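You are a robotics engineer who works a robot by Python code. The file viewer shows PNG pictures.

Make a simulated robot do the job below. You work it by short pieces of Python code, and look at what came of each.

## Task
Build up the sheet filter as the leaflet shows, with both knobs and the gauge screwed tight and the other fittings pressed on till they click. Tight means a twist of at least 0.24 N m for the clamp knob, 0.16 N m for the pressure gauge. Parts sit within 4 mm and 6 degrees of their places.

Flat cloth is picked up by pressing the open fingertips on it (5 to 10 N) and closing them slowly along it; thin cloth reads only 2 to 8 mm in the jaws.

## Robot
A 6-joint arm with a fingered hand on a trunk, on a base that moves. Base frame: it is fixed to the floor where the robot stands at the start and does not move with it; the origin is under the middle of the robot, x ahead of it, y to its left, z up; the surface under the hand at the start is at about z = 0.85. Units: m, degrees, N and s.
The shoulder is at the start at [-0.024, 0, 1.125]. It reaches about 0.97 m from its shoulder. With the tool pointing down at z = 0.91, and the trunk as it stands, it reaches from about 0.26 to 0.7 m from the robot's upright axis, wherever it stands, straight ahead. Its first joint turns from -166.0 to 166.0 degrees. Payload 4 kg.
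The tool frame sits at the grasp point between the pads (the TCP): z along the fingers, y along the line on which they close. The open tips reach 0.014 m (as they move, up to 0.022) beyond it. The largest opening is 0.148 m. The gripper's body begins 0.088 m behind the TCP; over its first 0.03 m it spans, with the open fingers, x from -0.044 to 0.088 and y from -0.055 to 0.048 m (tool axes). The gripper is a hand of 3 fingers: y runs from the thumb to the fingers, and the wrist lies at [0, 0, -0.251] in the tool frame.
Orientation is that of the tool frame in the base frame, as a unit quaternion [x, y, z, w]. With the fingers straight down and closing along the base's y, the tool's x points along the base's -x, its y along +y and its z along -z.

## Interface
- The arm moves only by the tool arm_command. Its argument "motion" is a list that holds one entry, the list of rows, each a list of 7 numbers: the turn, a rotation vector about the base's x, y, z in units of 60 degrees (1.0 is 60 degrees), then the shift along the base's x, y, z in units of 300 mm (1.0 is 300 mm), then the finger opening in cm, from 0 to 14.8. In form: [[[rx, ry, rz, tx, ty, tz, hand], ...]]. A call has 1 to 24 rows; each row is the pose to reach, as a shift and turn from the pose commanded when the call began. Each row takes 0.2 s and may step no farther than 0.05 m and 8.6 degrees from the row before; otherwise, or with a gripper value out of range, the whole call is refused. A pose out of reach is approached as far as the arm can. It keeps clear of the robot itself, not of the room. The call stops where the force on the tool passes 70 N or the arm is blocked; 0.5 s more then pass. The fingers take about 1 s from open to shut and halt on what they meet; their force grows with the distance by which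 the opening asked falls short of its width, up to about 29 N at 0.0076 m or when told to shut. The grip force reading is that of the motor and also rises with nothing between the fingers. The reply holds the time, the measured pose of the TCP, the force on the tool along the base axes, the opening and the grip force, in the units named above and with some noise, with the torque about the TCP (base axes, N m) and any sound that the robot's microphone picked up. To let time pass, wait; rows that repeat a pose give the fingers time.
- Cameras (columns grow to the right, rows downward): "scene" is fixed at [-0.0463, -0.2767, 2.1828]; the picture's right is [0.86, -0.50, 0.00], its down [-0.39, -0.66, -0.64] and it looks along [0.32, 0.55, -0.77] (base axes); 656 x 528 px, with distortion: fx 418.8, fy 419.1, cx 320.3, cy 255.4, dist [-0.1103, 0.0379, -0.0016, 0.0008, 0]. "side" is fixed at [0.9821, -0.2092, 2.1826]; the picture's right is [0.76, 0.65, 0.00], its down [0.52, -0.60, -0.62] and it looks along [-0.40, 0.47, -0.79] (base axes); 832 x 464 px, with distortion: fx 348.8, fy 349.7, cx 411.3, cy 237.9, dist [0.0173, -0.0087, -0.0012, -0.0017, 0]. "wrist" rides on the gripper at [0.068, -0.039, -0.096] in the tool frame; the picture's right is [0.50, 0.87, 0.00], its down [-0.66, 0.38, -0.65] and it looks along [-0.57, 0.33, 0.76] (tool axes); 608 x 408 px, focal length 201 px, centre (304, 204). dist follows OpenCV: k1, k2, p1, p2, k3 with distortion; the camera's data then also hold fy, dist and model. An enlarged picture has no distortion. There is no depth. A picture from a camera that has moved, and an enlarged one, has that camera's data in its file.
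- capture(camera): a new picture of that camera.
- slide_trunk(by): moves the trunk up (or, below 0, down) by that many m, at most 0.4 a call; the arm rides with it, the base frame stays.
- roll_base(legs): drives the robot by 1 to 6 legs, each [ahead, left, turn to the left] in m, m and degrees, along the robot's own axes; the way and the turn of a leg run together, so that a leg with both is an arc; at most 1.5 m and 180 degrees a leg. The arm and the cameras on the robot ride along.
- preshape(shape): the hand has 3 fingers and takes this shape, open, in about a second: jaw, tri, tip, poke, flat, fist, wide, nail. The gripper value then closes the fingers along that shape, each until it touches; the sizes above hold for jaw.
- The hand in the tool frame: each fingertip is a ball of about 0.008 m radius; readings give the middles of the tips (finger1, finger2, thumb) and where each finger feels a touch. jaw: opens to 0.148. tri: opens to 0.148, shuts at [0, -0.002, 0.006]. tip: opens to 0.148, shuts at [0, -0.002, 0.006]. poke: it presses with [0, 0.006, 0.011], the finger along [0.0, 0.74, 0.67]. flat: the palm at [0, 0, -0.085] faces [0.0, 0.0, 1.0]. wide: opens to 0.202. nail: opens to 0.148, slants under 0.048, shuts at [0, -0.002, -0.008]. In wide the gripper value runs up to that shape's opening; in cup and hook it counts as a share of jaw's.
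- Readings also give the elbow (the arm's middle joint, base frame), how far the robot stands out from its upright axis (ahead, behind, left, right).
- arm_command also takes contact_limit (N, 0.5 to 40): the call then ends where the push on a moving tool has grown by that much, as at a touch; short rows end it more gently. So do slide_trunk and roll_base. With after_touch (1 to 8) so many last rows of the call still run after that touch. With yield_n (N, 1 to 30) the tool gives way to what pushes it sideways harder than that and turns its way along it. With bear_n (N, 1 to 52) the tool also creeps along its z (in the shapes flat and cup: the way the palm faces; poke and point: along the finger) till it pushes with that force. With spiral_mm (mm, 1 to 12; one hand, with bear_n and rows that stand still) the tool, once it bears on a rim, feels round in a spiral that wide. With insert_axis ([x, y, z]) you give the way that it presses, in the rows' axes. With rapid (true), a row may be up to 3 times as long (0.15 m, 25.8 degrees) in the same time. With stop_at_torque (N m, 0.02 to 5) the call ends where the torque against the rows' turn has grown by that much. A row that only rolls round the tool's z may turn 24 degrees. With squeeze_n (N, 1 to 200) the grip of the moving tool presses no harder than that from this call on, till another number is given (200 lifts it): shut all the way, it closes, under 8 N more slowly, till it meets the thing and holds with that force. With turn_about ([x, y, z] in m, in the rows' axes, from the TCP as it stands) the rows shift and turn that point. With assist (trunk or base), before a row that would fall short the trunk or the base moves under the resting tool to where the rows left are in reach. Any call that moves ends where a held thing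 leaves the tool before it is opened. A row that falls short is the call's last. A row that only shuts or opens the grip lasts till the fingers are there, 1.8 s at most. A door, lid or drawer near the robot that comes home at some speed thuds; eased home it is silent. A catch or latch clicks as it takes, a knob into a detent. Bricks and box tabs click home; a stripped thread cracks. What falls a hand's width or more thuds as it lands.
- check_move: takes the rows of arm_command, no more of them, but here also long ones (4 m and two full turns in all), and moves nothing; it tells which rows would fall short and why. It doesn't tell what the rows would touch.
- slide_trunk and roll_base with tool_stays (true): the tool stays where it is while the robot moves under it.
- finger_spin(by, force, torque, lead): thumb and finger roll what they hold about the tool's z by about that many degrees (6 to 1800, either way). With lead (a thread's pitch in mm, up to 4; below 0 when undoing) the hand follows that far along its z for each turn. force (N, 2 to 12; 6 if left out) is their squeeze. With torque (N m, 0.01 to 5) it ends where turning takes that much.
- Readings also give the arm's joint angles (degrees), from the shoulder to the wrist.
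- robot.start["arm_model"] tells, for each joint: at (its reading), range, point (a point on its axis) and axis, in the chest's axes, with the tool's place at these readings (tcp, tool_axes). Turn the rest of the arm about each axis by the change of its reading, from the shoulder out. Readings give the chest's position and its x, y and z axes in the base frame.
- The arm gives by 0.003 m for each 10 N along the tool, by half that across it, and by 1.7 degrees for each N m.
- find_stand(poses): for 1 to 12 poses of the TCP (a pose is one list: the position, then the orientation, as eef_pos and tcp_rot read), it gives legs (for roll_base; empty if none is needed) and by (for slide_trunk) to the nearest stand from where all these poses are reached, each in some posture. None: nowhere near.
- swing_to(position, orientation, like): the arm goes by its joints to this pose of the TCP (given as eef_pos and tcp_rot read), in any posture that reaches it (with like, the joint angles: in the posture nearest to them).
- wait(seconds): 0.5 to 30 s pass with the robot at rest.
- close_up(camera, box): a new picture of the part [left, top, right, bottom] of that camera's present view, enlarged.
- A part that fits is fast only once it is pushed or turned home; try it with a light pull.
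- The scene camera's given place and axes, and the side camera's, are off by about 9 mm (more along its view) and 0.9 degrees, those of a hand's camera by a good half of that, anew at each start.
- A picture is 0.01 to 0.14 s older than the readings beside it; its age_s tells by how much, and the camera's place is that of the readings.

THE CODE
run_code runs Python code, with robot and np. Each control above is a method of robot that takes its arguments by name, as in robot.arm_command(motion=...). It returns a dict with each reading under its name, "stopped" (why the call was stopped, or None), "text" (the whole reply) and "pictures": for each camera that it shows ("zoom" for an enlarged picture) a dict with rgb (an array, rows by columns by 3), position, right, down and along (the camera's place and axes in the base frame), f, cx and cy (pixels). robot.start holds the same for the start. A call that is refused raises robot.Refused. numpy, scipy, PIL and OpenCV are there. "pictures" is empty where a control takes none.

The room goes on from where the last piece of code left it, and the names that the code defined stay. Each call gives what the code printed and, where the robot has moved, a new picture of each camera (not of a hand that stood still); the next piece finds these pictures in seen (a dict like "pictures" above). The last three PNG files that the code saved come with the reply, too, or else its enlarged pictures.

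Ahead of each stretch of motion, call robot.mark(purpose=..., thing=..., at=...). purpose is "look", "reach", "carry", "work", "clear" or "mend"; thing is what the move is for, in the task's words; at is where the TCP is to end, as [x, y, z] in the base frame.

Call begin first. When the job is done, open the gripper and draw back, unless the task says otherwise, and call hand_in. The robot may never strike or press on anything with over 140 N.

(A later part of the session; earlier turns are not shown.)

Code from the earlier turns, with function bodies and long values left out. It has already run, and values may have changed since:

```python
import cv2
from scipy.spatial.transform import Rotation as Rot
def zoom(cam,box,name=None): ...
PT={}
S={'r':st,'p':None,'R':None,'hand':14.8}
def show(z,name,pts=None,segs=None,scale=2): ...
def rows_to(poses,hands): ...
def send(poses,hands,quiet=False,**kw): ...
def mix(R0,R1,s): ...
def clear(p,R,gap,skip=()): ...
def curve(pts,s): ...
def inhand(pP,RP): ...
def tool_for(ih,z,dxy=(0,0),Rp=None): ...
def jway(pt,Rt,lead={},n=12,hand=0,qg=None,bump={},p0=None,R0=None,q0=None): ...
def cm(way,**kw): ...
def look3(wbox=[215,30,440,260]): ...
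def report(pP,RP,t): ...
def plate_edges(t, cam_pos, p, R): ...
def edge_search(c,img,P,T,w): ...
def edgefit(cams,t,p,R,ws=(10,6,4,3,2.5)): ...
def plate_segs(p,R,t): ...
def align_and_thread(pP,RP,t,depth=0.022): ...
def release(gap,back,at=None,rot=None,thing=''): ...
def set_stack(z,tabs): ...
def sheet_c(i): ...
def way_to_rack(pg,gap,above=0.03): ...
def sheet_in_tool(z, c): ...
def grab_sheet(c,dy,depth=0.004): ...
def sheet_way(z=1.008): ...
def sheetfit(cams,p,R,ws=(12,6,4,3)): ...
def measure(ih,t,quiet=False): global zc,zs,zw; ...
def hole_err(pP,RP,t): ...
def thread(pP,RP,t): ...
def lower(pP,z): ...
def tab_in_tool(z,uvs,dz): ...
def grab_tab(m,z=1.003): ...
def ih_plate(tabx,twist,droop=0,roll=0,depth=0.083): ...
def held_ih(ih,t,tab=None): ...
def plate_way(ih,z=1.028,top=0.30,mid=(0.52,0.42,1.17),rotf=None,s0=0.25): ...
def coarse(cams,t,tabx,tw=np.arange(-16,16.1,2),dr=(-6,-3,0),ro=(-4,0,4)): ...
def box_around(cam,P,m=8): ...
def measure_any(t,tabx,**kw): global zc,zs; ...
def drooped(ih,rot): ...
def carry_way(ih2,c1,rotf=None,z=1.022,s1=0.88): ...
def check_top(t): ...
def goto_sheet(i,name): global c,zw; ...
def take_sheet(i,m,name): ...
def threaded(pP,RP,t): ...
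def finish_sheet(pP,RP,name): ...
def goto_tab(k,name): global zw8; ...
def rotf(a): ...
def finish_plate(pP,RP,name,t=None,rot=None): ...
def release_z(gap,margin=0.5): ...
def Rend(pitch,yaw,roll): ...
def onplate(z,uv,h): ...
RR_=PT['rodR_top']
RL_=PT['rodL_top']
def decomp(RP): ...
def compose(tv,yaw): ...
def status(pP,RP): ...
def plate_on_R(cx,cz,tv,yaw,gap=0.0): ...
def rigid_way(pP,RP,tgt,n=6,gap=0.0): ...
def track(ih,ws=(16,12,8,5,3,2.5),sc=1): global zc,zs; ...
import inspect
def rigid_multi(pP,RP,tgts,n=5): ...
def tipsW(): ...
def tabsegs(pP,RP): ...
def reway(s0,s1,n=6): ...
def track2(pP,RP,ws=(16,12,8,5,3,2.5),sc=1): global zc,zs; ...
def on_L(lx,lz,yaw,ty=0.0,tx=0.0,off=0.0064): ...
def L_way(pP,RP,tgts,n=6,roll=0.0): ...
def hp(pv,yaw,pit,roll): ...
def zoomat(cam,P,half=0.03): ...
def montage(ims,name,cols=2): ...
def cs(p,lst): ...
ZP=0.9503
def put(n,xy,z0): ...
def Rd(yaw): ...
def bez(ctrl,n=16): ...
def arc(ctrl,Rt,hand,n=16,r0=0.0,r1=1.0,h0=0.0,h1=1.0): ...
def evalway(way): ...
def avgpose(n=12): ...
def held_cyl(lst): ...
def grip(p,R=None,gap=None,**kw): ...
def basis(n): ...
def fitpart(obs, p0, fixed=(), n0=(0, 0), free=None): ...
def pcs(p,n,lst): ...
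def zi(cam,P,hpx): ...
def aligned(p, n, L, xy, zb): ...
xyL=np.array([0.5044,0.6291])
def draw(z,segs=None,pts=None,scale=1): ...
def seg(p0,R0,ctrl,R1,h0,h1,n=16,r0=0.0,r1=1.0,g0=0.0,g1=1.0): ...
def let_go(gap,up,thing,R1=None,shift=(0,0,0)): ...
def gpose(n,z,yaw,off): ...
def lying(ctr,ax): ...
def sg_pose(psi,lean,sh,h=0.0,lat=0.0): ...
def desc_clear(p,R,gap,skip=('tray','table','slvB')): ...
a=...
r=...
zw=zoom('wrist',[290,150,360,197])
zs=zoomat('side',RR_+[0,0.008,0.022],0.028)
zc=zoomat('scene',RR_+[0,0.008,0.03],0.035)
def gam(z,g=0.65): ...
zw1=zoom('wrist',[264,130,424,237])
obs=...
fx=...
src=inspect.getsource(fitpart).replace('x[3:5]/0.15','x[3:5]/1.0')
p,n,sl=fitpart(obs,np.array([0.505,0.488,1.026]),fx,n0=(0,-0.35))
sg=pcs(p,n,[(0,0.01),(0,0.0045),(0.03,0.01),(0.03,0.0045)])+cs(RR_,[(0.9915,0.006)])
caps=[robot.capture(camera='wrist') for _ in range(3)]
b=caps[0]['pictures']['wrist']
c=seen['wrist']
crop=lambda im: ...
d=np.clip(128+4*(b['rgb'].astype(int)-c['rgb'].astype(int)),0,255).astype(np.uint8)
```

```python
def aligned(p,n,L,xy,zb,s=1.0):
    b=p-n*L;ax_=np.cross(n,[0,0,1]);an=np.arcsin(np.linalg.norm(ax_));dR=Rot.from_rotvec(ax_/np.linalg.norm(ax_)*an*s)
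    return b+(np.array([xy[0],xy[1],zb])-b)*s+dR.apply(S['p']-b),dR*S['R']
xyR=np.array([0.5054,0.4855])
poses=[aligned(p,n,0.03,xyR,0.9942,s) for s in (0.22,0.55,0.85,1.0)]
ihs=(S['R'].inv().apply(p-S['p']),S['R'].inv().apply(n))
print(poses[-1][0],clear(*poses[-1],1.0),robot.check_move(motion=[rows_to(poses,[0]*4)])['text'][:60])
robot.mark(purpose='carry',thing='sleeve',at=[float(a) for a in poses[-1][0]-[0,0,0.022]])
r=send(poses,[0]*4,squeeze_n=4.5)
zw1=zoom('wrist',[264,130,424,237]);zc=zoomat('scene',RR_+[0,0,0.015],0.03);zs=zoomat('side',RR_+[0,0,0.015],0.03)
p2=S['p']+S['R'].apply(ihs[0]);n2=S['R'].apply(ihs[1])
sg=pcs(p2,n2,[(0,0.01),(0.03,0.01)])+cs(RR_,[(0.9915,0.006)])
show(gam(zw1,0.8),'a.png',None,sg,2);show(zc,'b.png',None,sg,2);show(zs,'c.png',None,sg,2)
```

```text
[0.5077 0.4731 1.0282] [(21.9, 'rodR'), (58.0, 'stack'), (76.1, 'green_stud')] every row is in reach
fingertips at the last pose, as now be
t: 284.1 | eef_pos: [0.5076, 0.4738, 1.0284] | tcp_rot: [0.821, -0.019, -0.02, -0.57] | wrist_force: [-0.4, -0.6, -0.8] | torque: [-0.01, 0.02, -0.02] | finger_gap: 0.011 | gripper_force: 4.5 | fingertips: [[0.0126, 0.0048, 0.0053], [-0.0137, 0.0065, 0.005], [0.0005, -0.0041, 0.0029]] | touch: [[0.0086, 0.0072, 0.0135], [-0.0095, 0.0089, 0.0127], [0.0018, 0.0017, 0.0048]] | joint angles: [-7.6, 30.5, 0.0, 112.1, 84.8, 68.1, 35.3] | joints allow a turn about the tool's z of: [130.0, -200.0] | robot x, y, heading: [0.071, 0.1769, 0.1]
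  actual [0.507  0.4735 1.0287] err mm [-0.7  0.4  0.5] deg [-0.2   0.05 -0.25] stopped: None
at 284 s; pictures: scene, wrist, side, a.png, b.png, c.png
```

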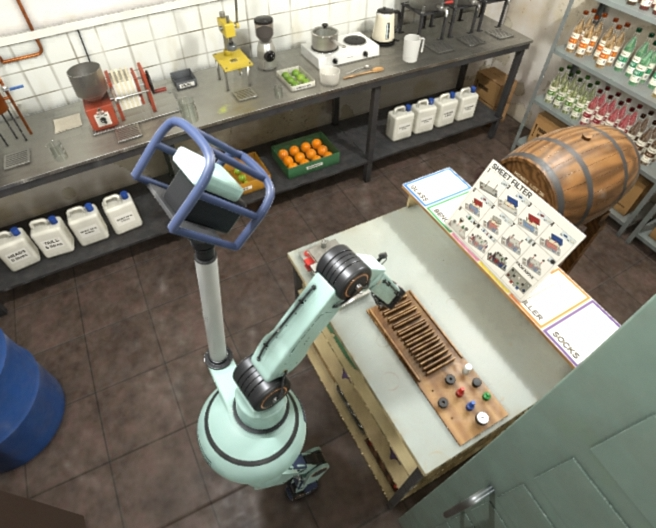

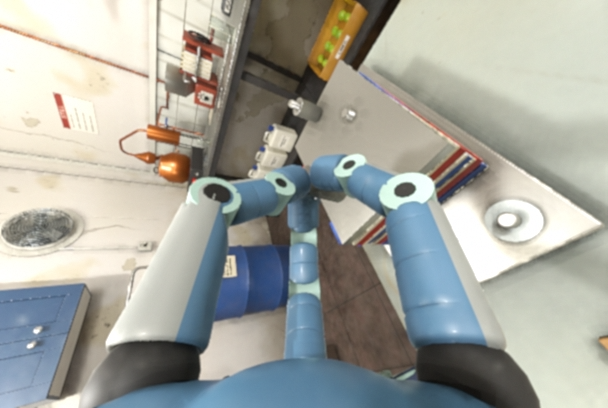

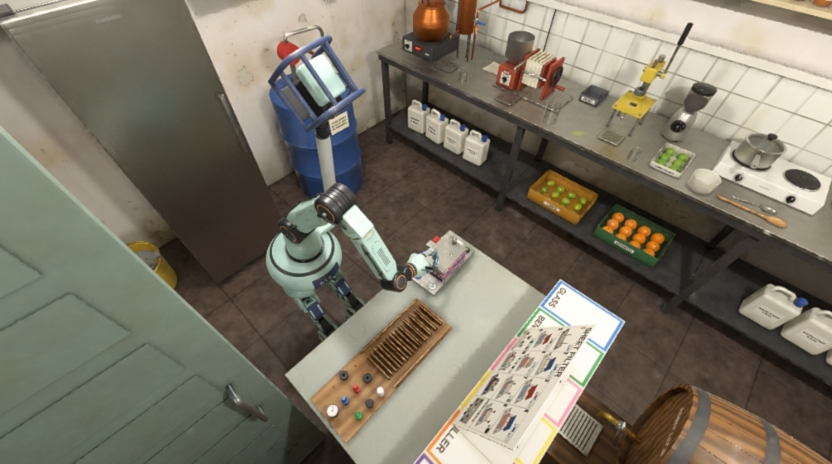

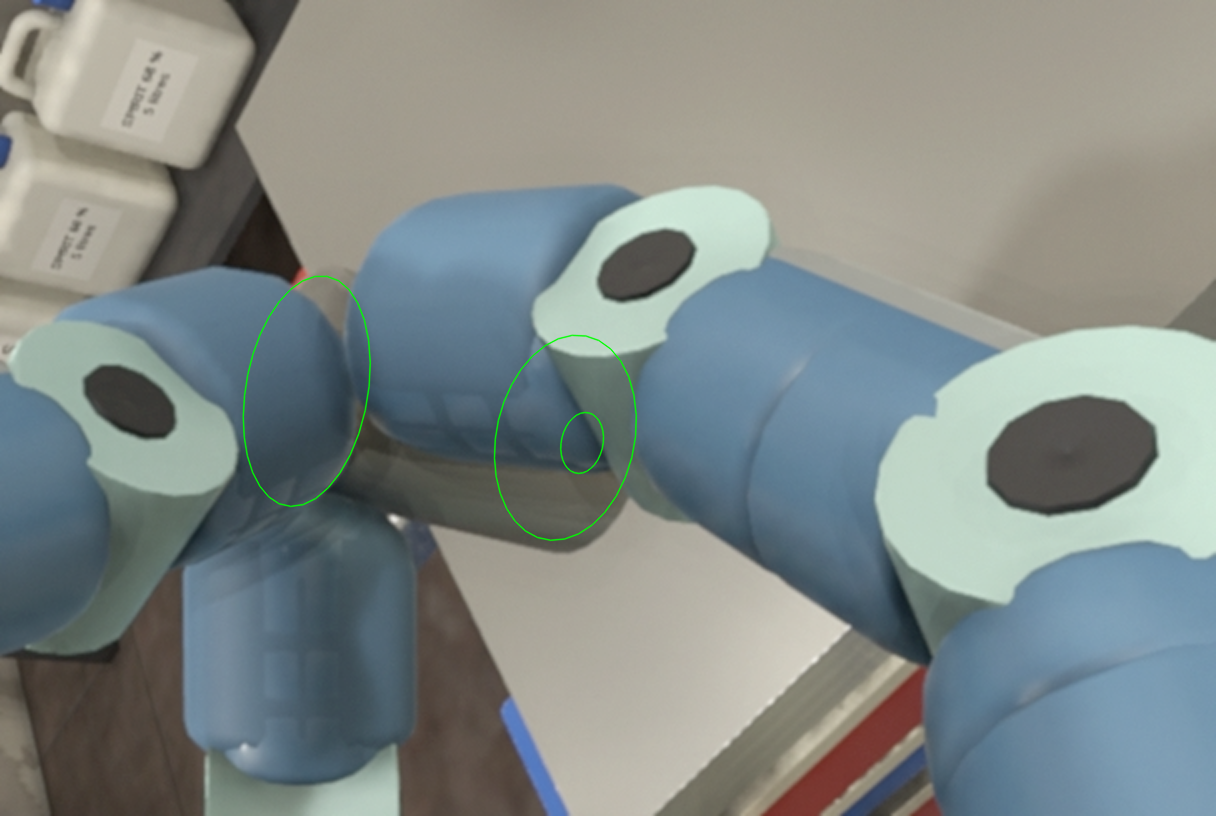

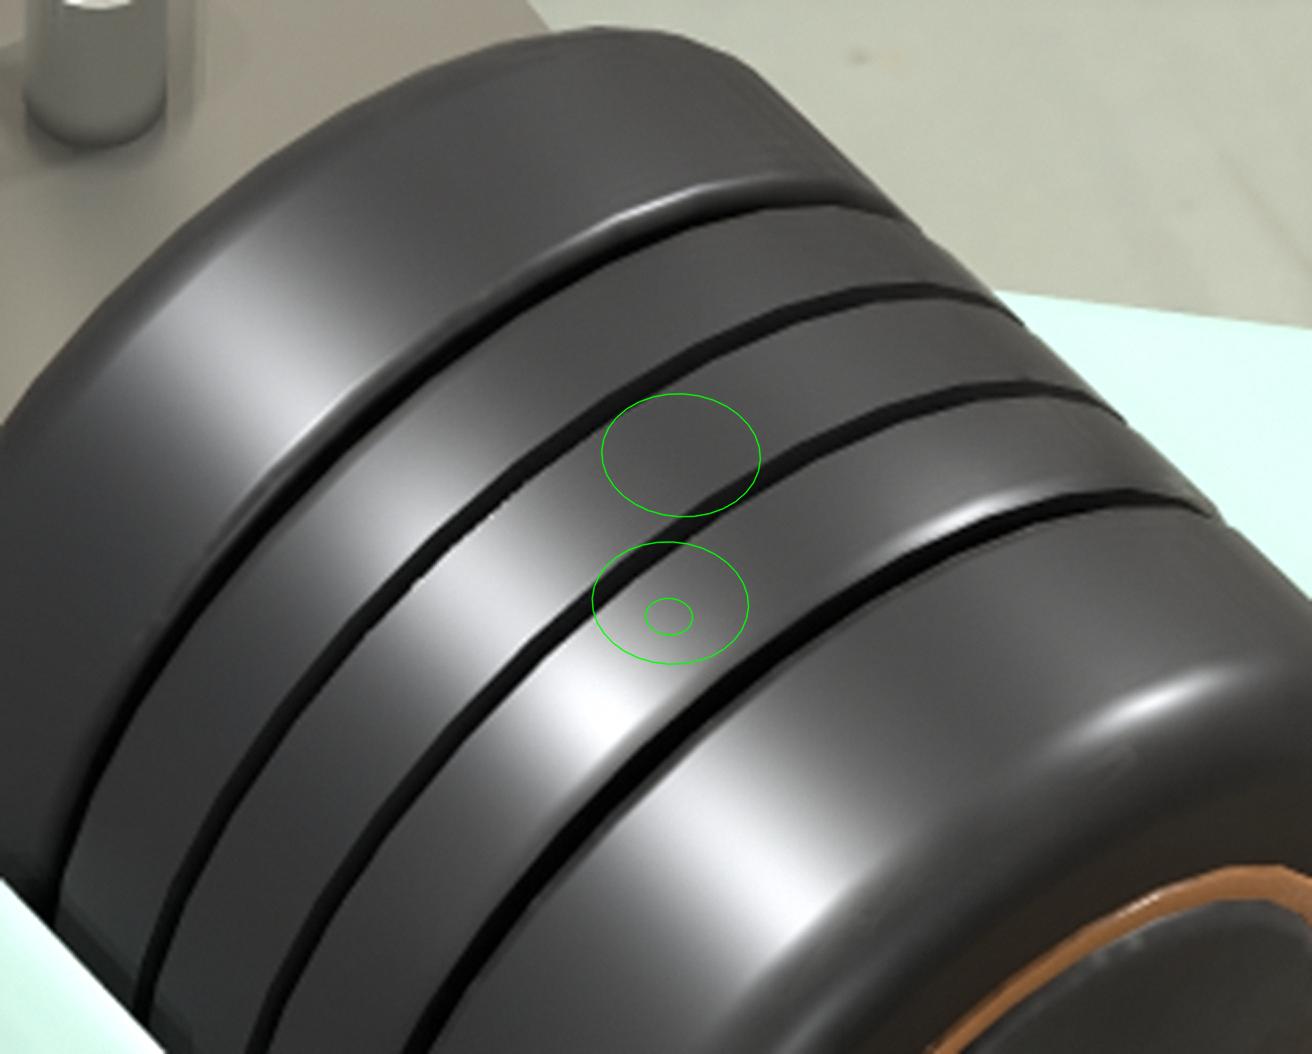

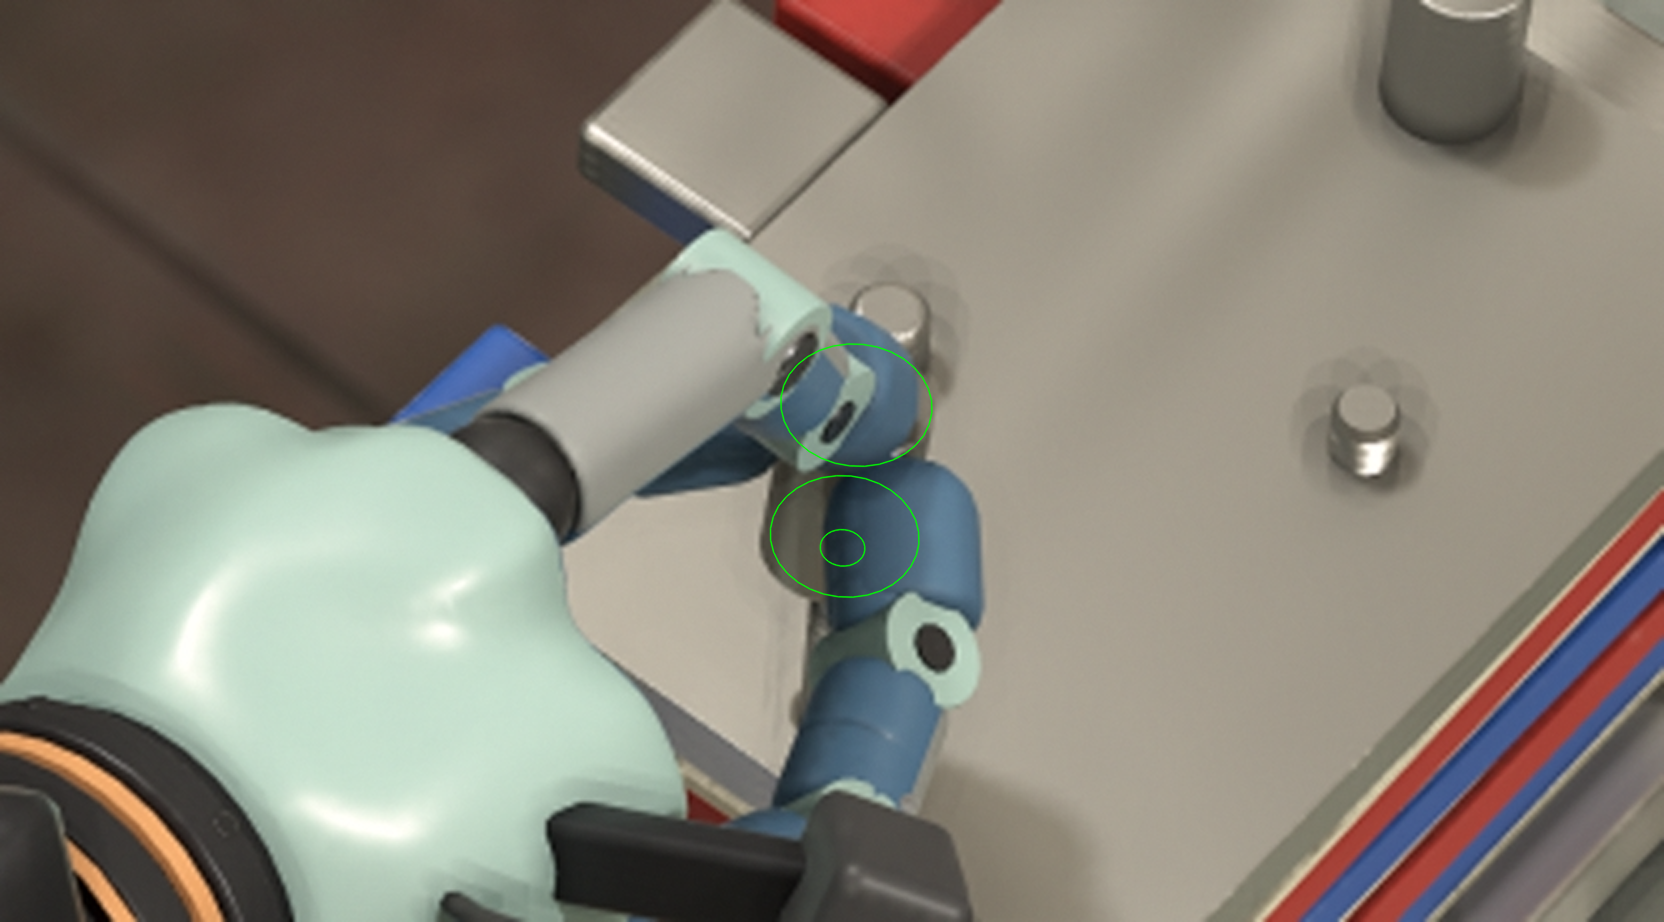

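```python
zw2=zoom('wrist',[275,80,375,147]);zw3=zoom('wrist',[460,190,560,257]);zw4=zoom('wrist',[295,158,365,205])
show(zw2,'a.png',{'g':PT['gauge_stud'],'L':RL_},None,2);show(zw3,'b.png',{'w':PT['white_stud']},None,2);show(gam(zw4,0.7),'c.png',None,None,2)
```

```text
at 284 s; pictures: a.png, b.png, c.png
```

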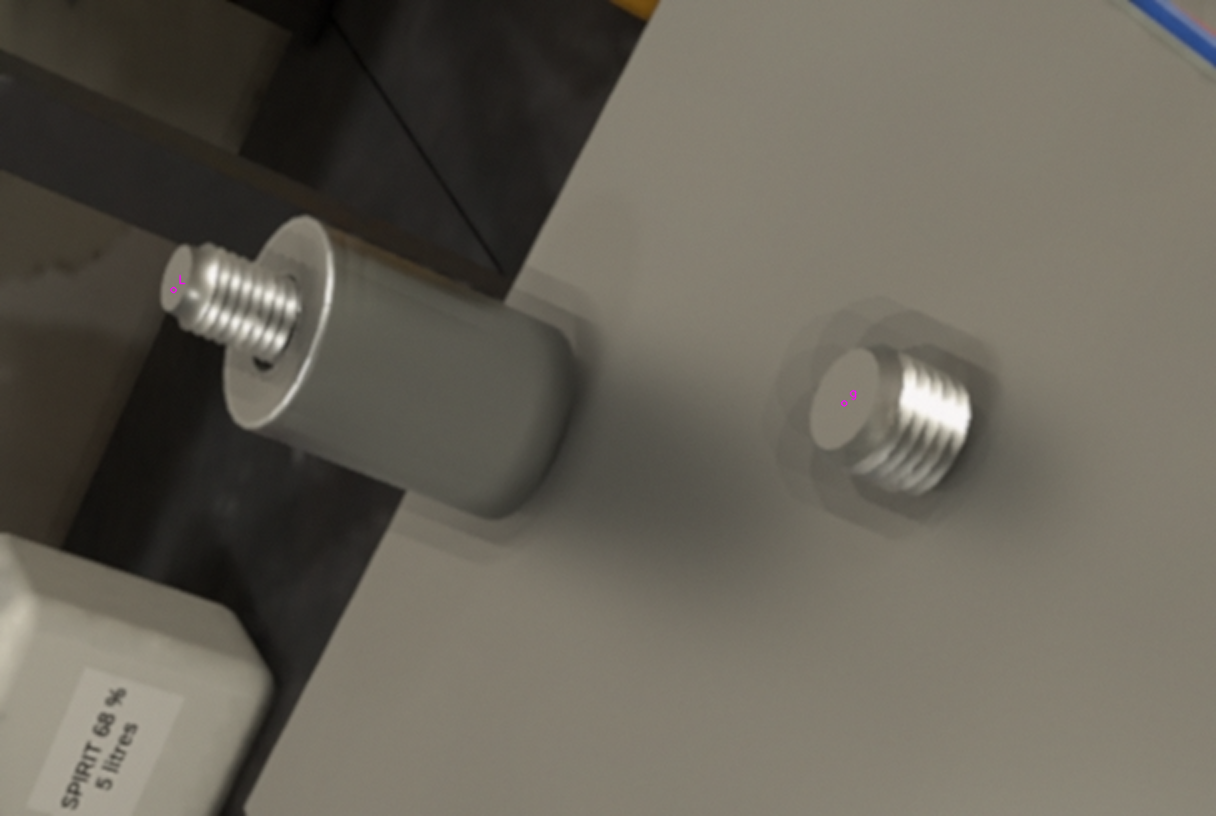

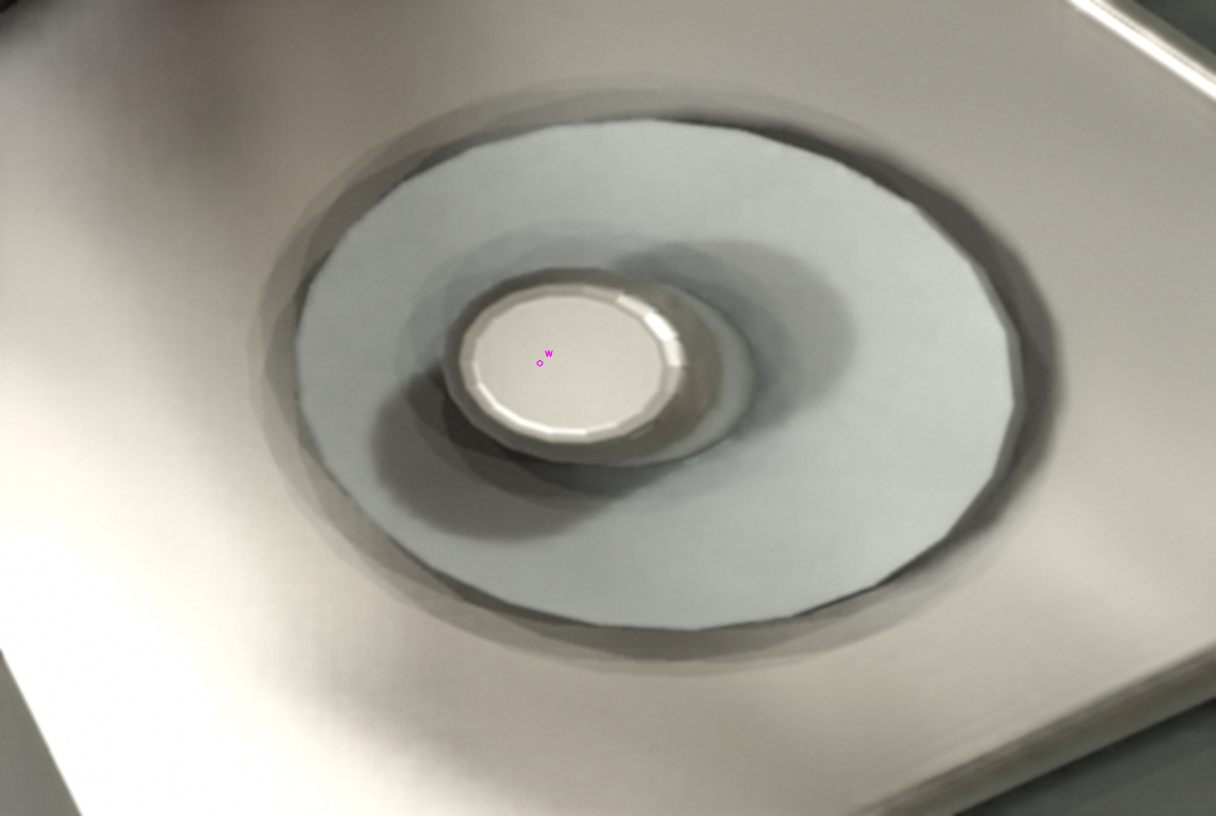

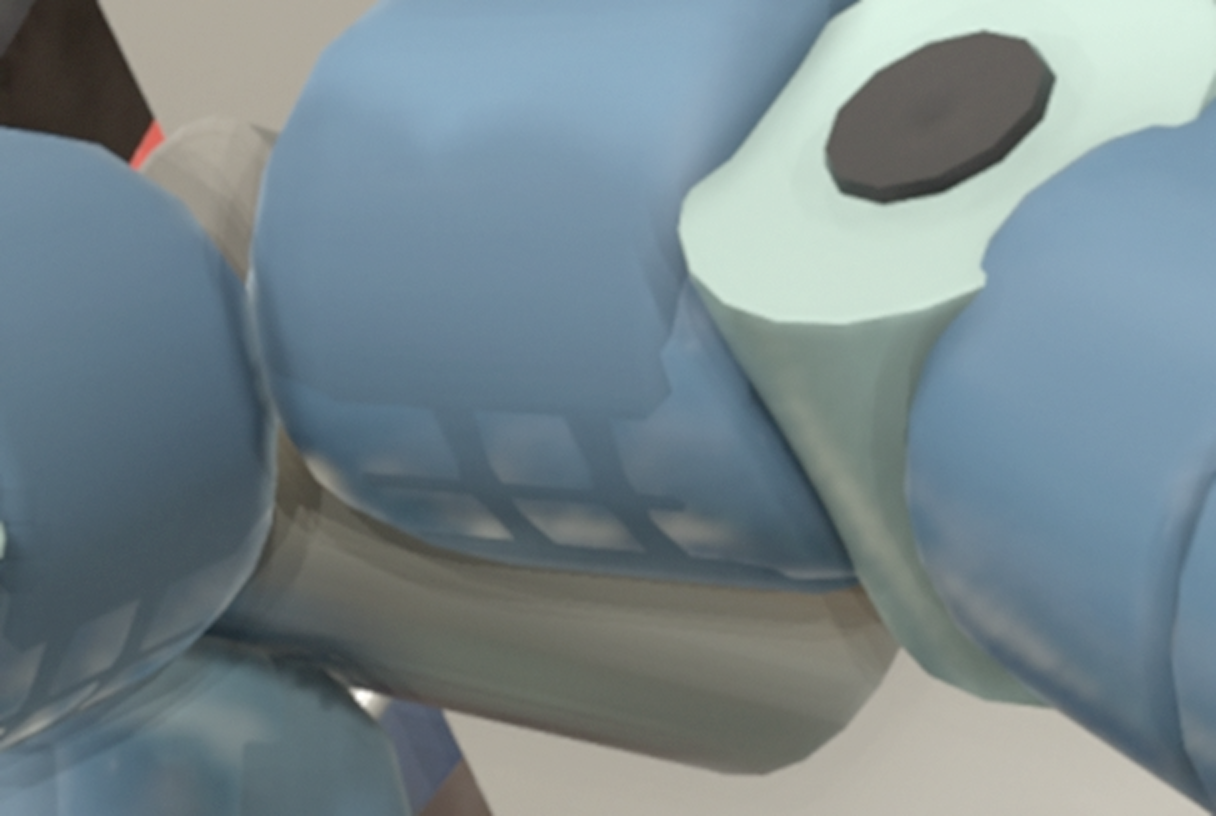

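```python
obs=[(zw4,'sil',0.015,0.010,[(360,686),(440,706),(550,733),(640,755),(720,772)]),
     (zw4,'circ',0.0297,0.010,[(765,773),(800,761),(845,728),(880,685),(898,655)]),
     (zw4,'circ',0.0003,0.010,[(143,170),(165,140),(200,120),(235,118)]),
     (zs,'circ',0.0297,0.010,[(763,560),(780,584),(810,601)]),
     (zs,'sil',0.012,0.010,[(771,480),(761,535),(925,440)])]
fx=[(zw2,'pt',PT['gauge_stud'],0,[(844,398)]),(zw2,'pt',RL_,0,[(177,281)]),(zw3,'pt',PT['white_stud']-[0,0,0.0008],0,[(568,362)])]
p,n,sl=fitpart(obs,p2,fx)
print('bottom',p-n*0.03,RR_)
sg=pcs(p,n,[(0,0.01),(0.03,0.01),(0.03,0.0045)])+cs(RR_,[(0.9915,0.006)])
show(gam(zw4),'a.png',None,[s_-sl for s_ in sg],1);show(zs,'b.png',None,sg,2)
print('in tool',S['R'].inv().apply(p-S['p'])*1e3,S['R'].inv().apply(n))
```

```text
top [0.505  0.4872 1.0239] lean deg (toward x,y) [-2.4  9.4] slack [-0.9  0.6 -0.3] sd [0.56 0.86 0.5 ] [1.4 2.1]
  res [0.9, 0.4, 0.6, 0.2, 2.9, 2.9, 0.8, 0.6]
bottom [0.5063 0.4823 0.9943] [0.5053 0.4854 0.9916]
in tool [-2.5299 -0.7234 14.7518] [-0.0957 -0.9777 -0.187 ]
at 284 s; pictures: a.png, b.png
```

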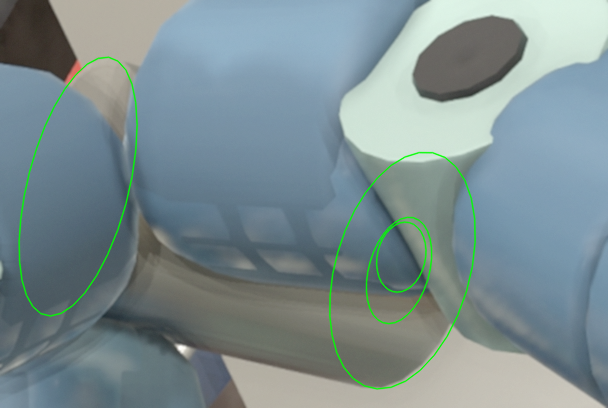

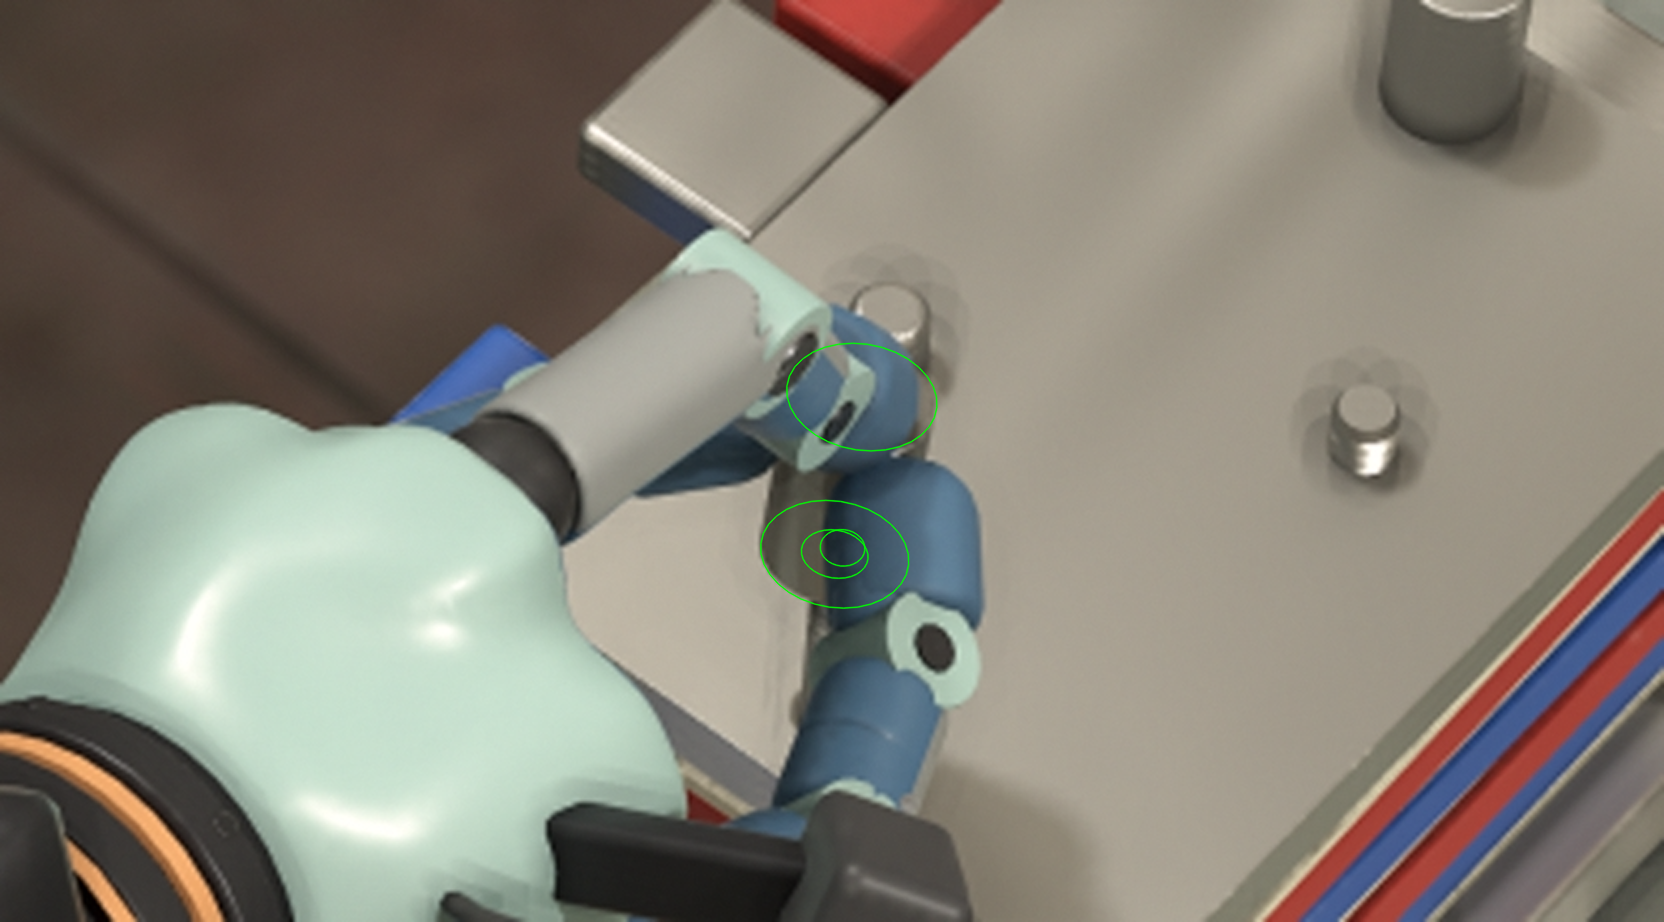

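```python
n=np.array([np.sin(np.radians(-1.2)),np.sin(np.radians(8.3)),0]);n[2]=np.sqrt(1-n@n);b=np.array([0.5057,0.4829,0.9932]);p=b+n*0.03
aim=xyR+[0,0.0005]
a0=aligned(p,n,0.03,aim,0.9932,0.6);a1=aligned(p,n,0.03,aim,0.9929)
poses=[a0,a1]+[(a1[0]+[0,-0.0005*min(1,d/0.008),-d],a1[1]) for d in (0.0015,0.004,0.008,0.013,0.018,0.023,0.0265)]
print(clear(*poses[-1],1.0,skip=('rodR',)),clear(*poses[-1],3.0,skip=('rodR',)))
robot.mark(purpose='carry',thing='sleeve',at=[float(a) for a in poses[-1][0]])
r=send(poses,[0]*len(poses),contact_limit=2.5)
zw1=zoom('wrist',[264,130,424,237]);zc=zoomat('scene',RR_+[0,0,-0.005],0.03);zs=zoomat('side',RR_+[0,0,-0.005],0.03)
sg=cs(RR_,[(0.9915,0.006),(0.9664,0.02)])
show(gam(zw1,0.8),'a.png',None,sg,2);show(zs,'c.png',None,sg,2)
```

```text
[(28.2, 'stack'), (60.8, 'green_stud'), (75.5, 'tabB')] [(25.1, 'stack'), (57.6, 'green_stud'), (71.3, 'tabB')]
t: 286.3 | eef_pos: [0.5094, 0.4722, 0.9987] | tcp_rot: [0.778, -0.022, -0.028, -0.627] | wrist_force: [-0.3, 0.0, -0.9] | torque: [-0.06, 0.03, 0.01] | finger_gap: 0.011 | gripper_force: 4.6 | fingertips: [[0.0126, 0.0048, 0.0053], [-0.0134, 0.0052, 0.0049], [0.0005, -0.0041, 0.0029]] | touch: [[0.0076, 0.0071, 0.0131], [-0.0102, 0.009, 0.0135], [0.0013, 0.001, 0.0064]] | joint angles: [-6.0, 38.7, 0.0, 111.1, 89.5, 76.0, 27.4] | joints allow a turn about the tool's z of: [140.0, -200.0] | robot x, y, heading: [0.071, 0.1769, 0.1]
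  actual [0.5073 0.4724 0.999 ] err mm [-0.8  1.7 -0.6] deg [-0.27 -0.17 -0.3 ] stopped: None
at 286 s; pictures: scene, wrist, side, a.png, c.png
```

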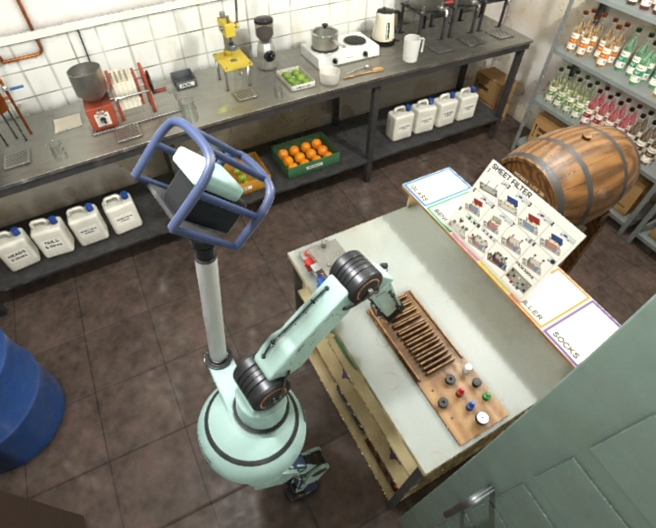

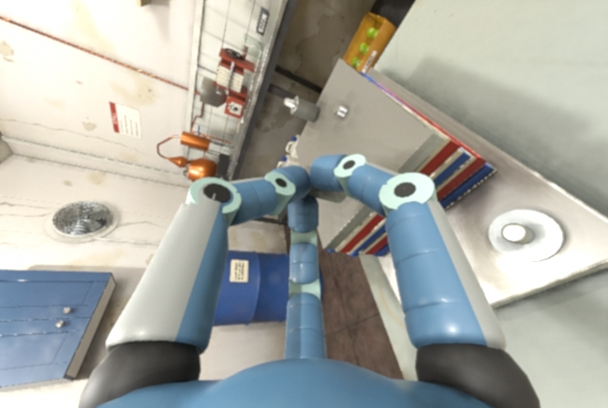

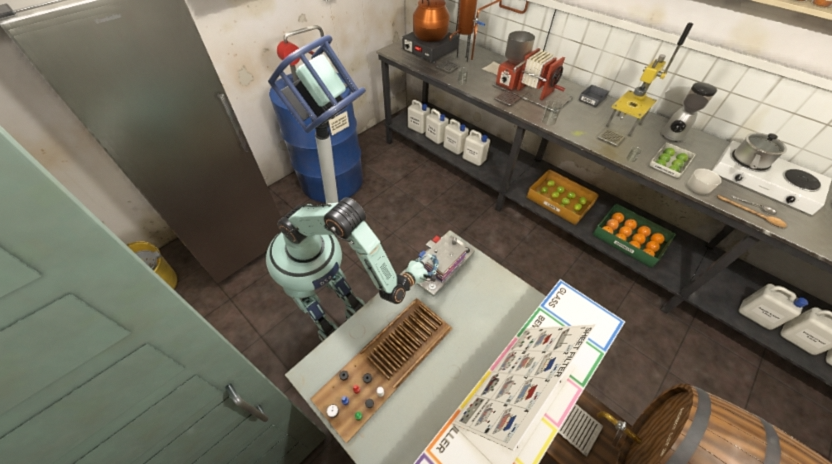

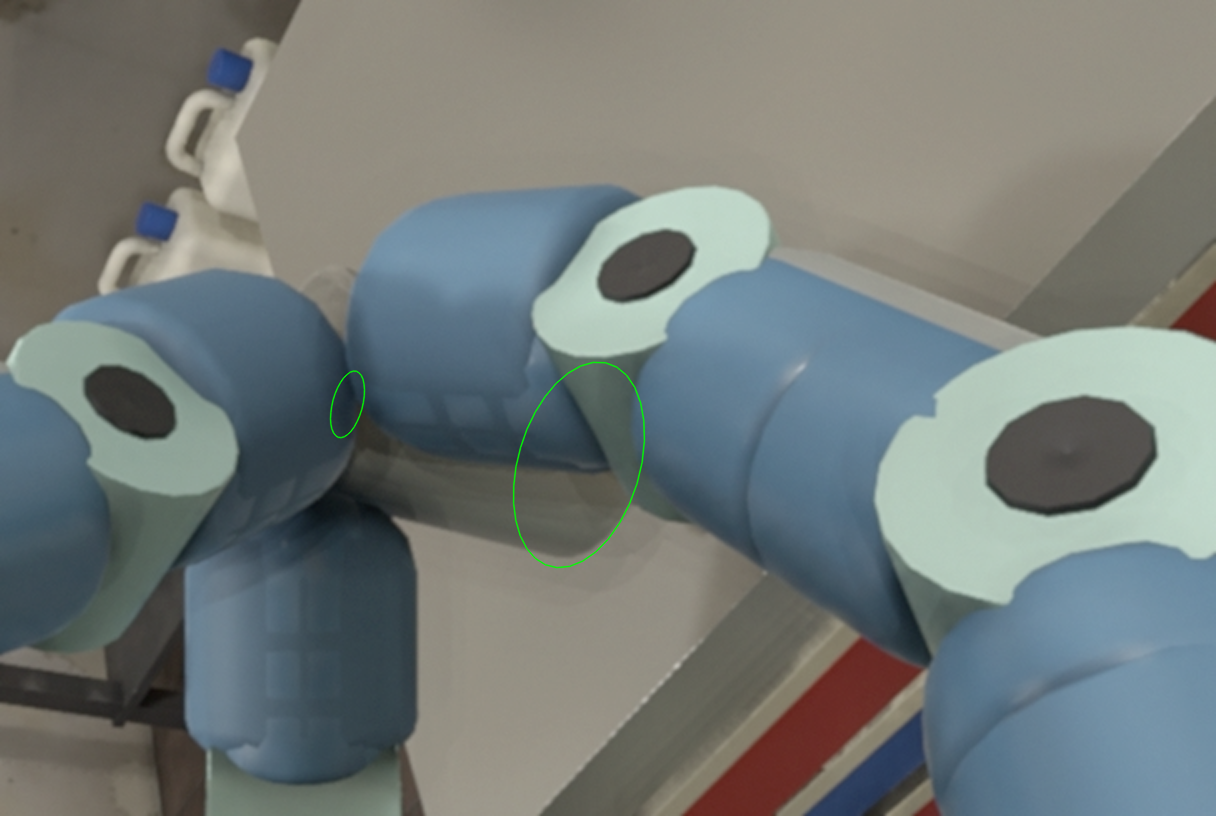

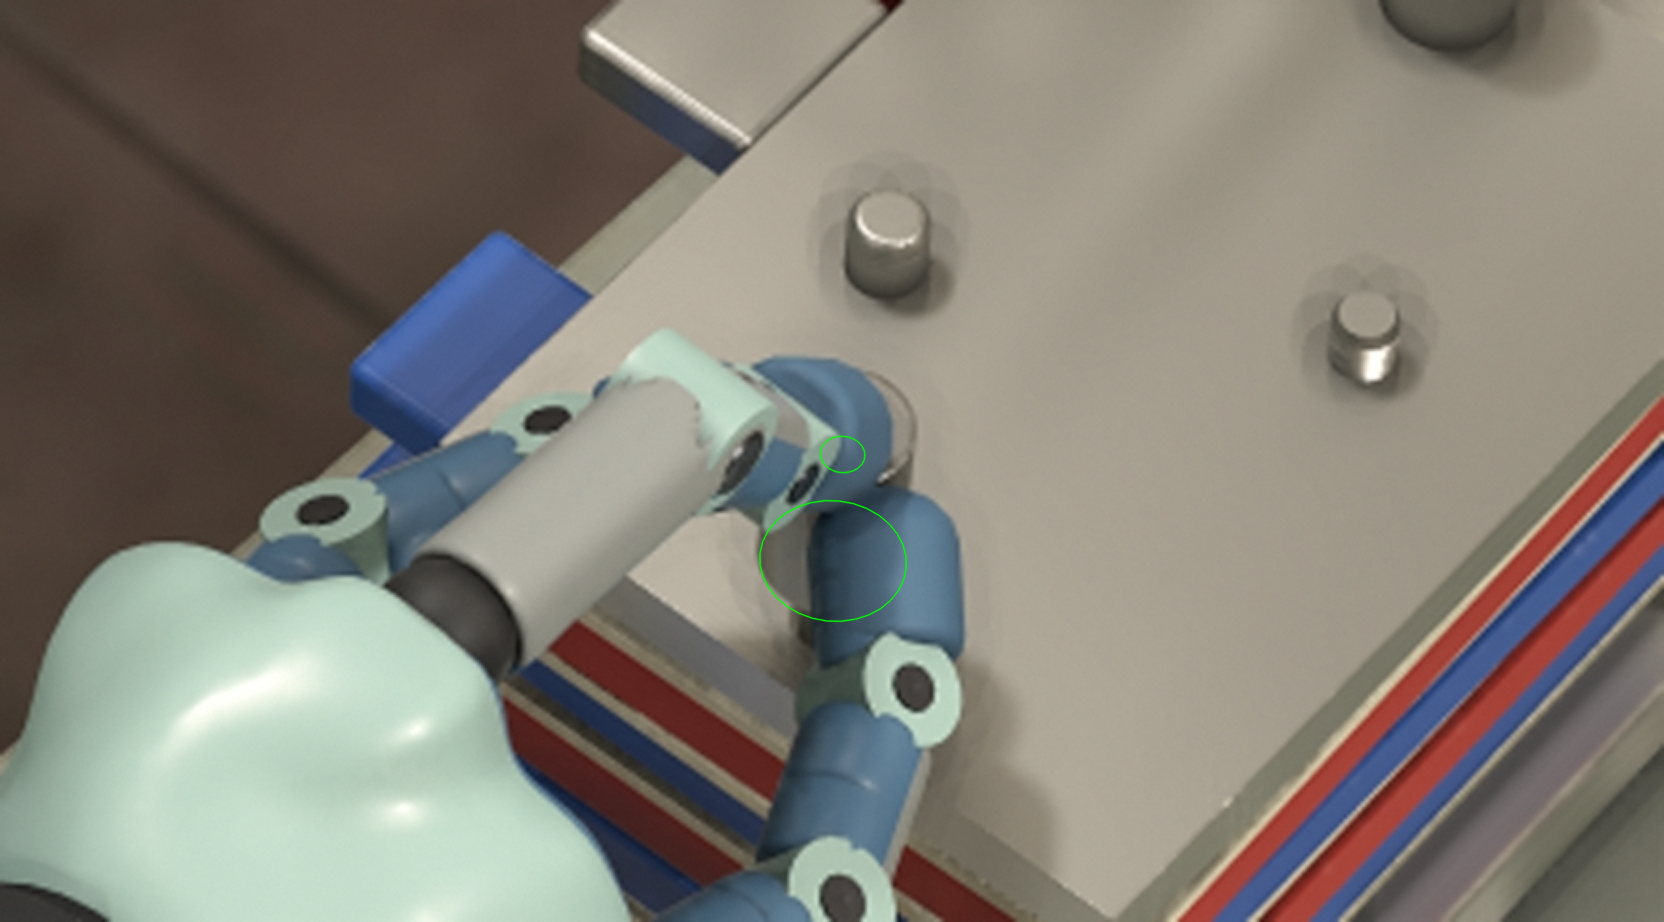

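```python
put('slvB',xyR,ZP)
p=S['p'].copy();R=S['R'];R1=Rot.from_euler('x',-14,degrees=True)*R
print(R1.apply([0,0,1]))
poses=[(p+np.array([0,-0.045,0.02])*a,mix(R,R1,a)) for a in (0,0,0.1,0.35,0.7,1.0)]
print([clear(*q,3.4,skip=('slvB',))[0] for q in poses],clear(*poses[-1],14.8))
robot.mark(purpose='clear',thing='sleeve',at=[float(a) for a in poses[-1][0]])
r=send(poses,[3.4]*6)
robot.mark(purpose='reach',thing='clamp knob',at=[float(PT['knobA'][0]),float(PT['knobA'][1]),0.881])
r=robot.preshape(shape='tip');S['r']=r;S['hand']=14.8;print(r['text'])
zc=zoom('scene',[300,235,375,305]);zs=zoom('side',[412,228,482,290])
sg=cs(xyR,[(0.9803,0.02),(ZP,0.02)])+cs(xyL,[(0.9803,0.02),(ZP,0.02)])
show(zs,'c.png',None,sg,2)
```

```text
[-0.0203  0.8988 -0.438 ]
[(10.9, 'rodR'), (10.9, 'rodR'), (13.6, 'rodR'), (22.6, 'rodR'), (38.2, 'rodR'), (52.6, 'rodR')] [(58.0, 'stack'), (82.9, 'slvB'), (88.6, 'rodR')]
t: 288.6 | eef_pos: [0.5089, 0.427, 1.0187] | tcp_rot: [0.847, -0.026, -0.025, -0.53] | wrist_force: [0.1, 0.4, 0.2] | torque: [-0.01, -0.01, -0.01] | finger_gap: 0.0335 | gripper_force: 0.0 | fingertips: [[0.021, 0.0114, 0.0064], [-0.0209, 0.0121, 0.006], [-0.0002, -0.0246, 0.0057]] | joint angles: [-2.9, 28.6, 0.0, 112.6, 77.1, 66.7, 38.9] | joints allow a turn about the tool's z of: [130.0, -210.0] | robot x, y, heading: [0.071, 0.1769, 0.1]
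  actual [0.5078 0.4264 1.0199] err mm [-0.3  0.7  0.4] deg [ 0.01 -0.13 -0.34] stopped: None
t: 289.5
eef_pos: [0.5089, 0.4271, 1.0189]
tcp_rot: [0.847, -0.025, -0.026, -0.531]
wrist_force: [-0.1, 0.3, 0.6]
torque: [-0.01, 0.0, 0.02]
finger_gap: 0.1448
gripper_force: 0.1
shape: tip
fingertips: [[0.0701, 0.0411, 0.006], [-0.07, 0.0402, 0.0062], [0.0003, -0.0814, 0.008]]
joint angles: [-2.9, 28.6, 0.0, 112.5, 77.1, 66.8, 38.9]
elbow: [0.3003, 0.1898, 1.4054]
trunk travel left (down, up): [-0.275, 0.042]
robot x, y, heading: [0.071, 0.1769, 0.1]
stands out: [0.534, 0.278, 0.333, 0.26]
chest position: [0.0194, 0.1792, 1.1301]
chest axes: [[0.9912, 0.0, -0.1322], [0.0, 1.0, 0.0], [0.1322, 0.0, 0.9912]]
at 289 s; pictures: scene, wrist, side, c.png
```

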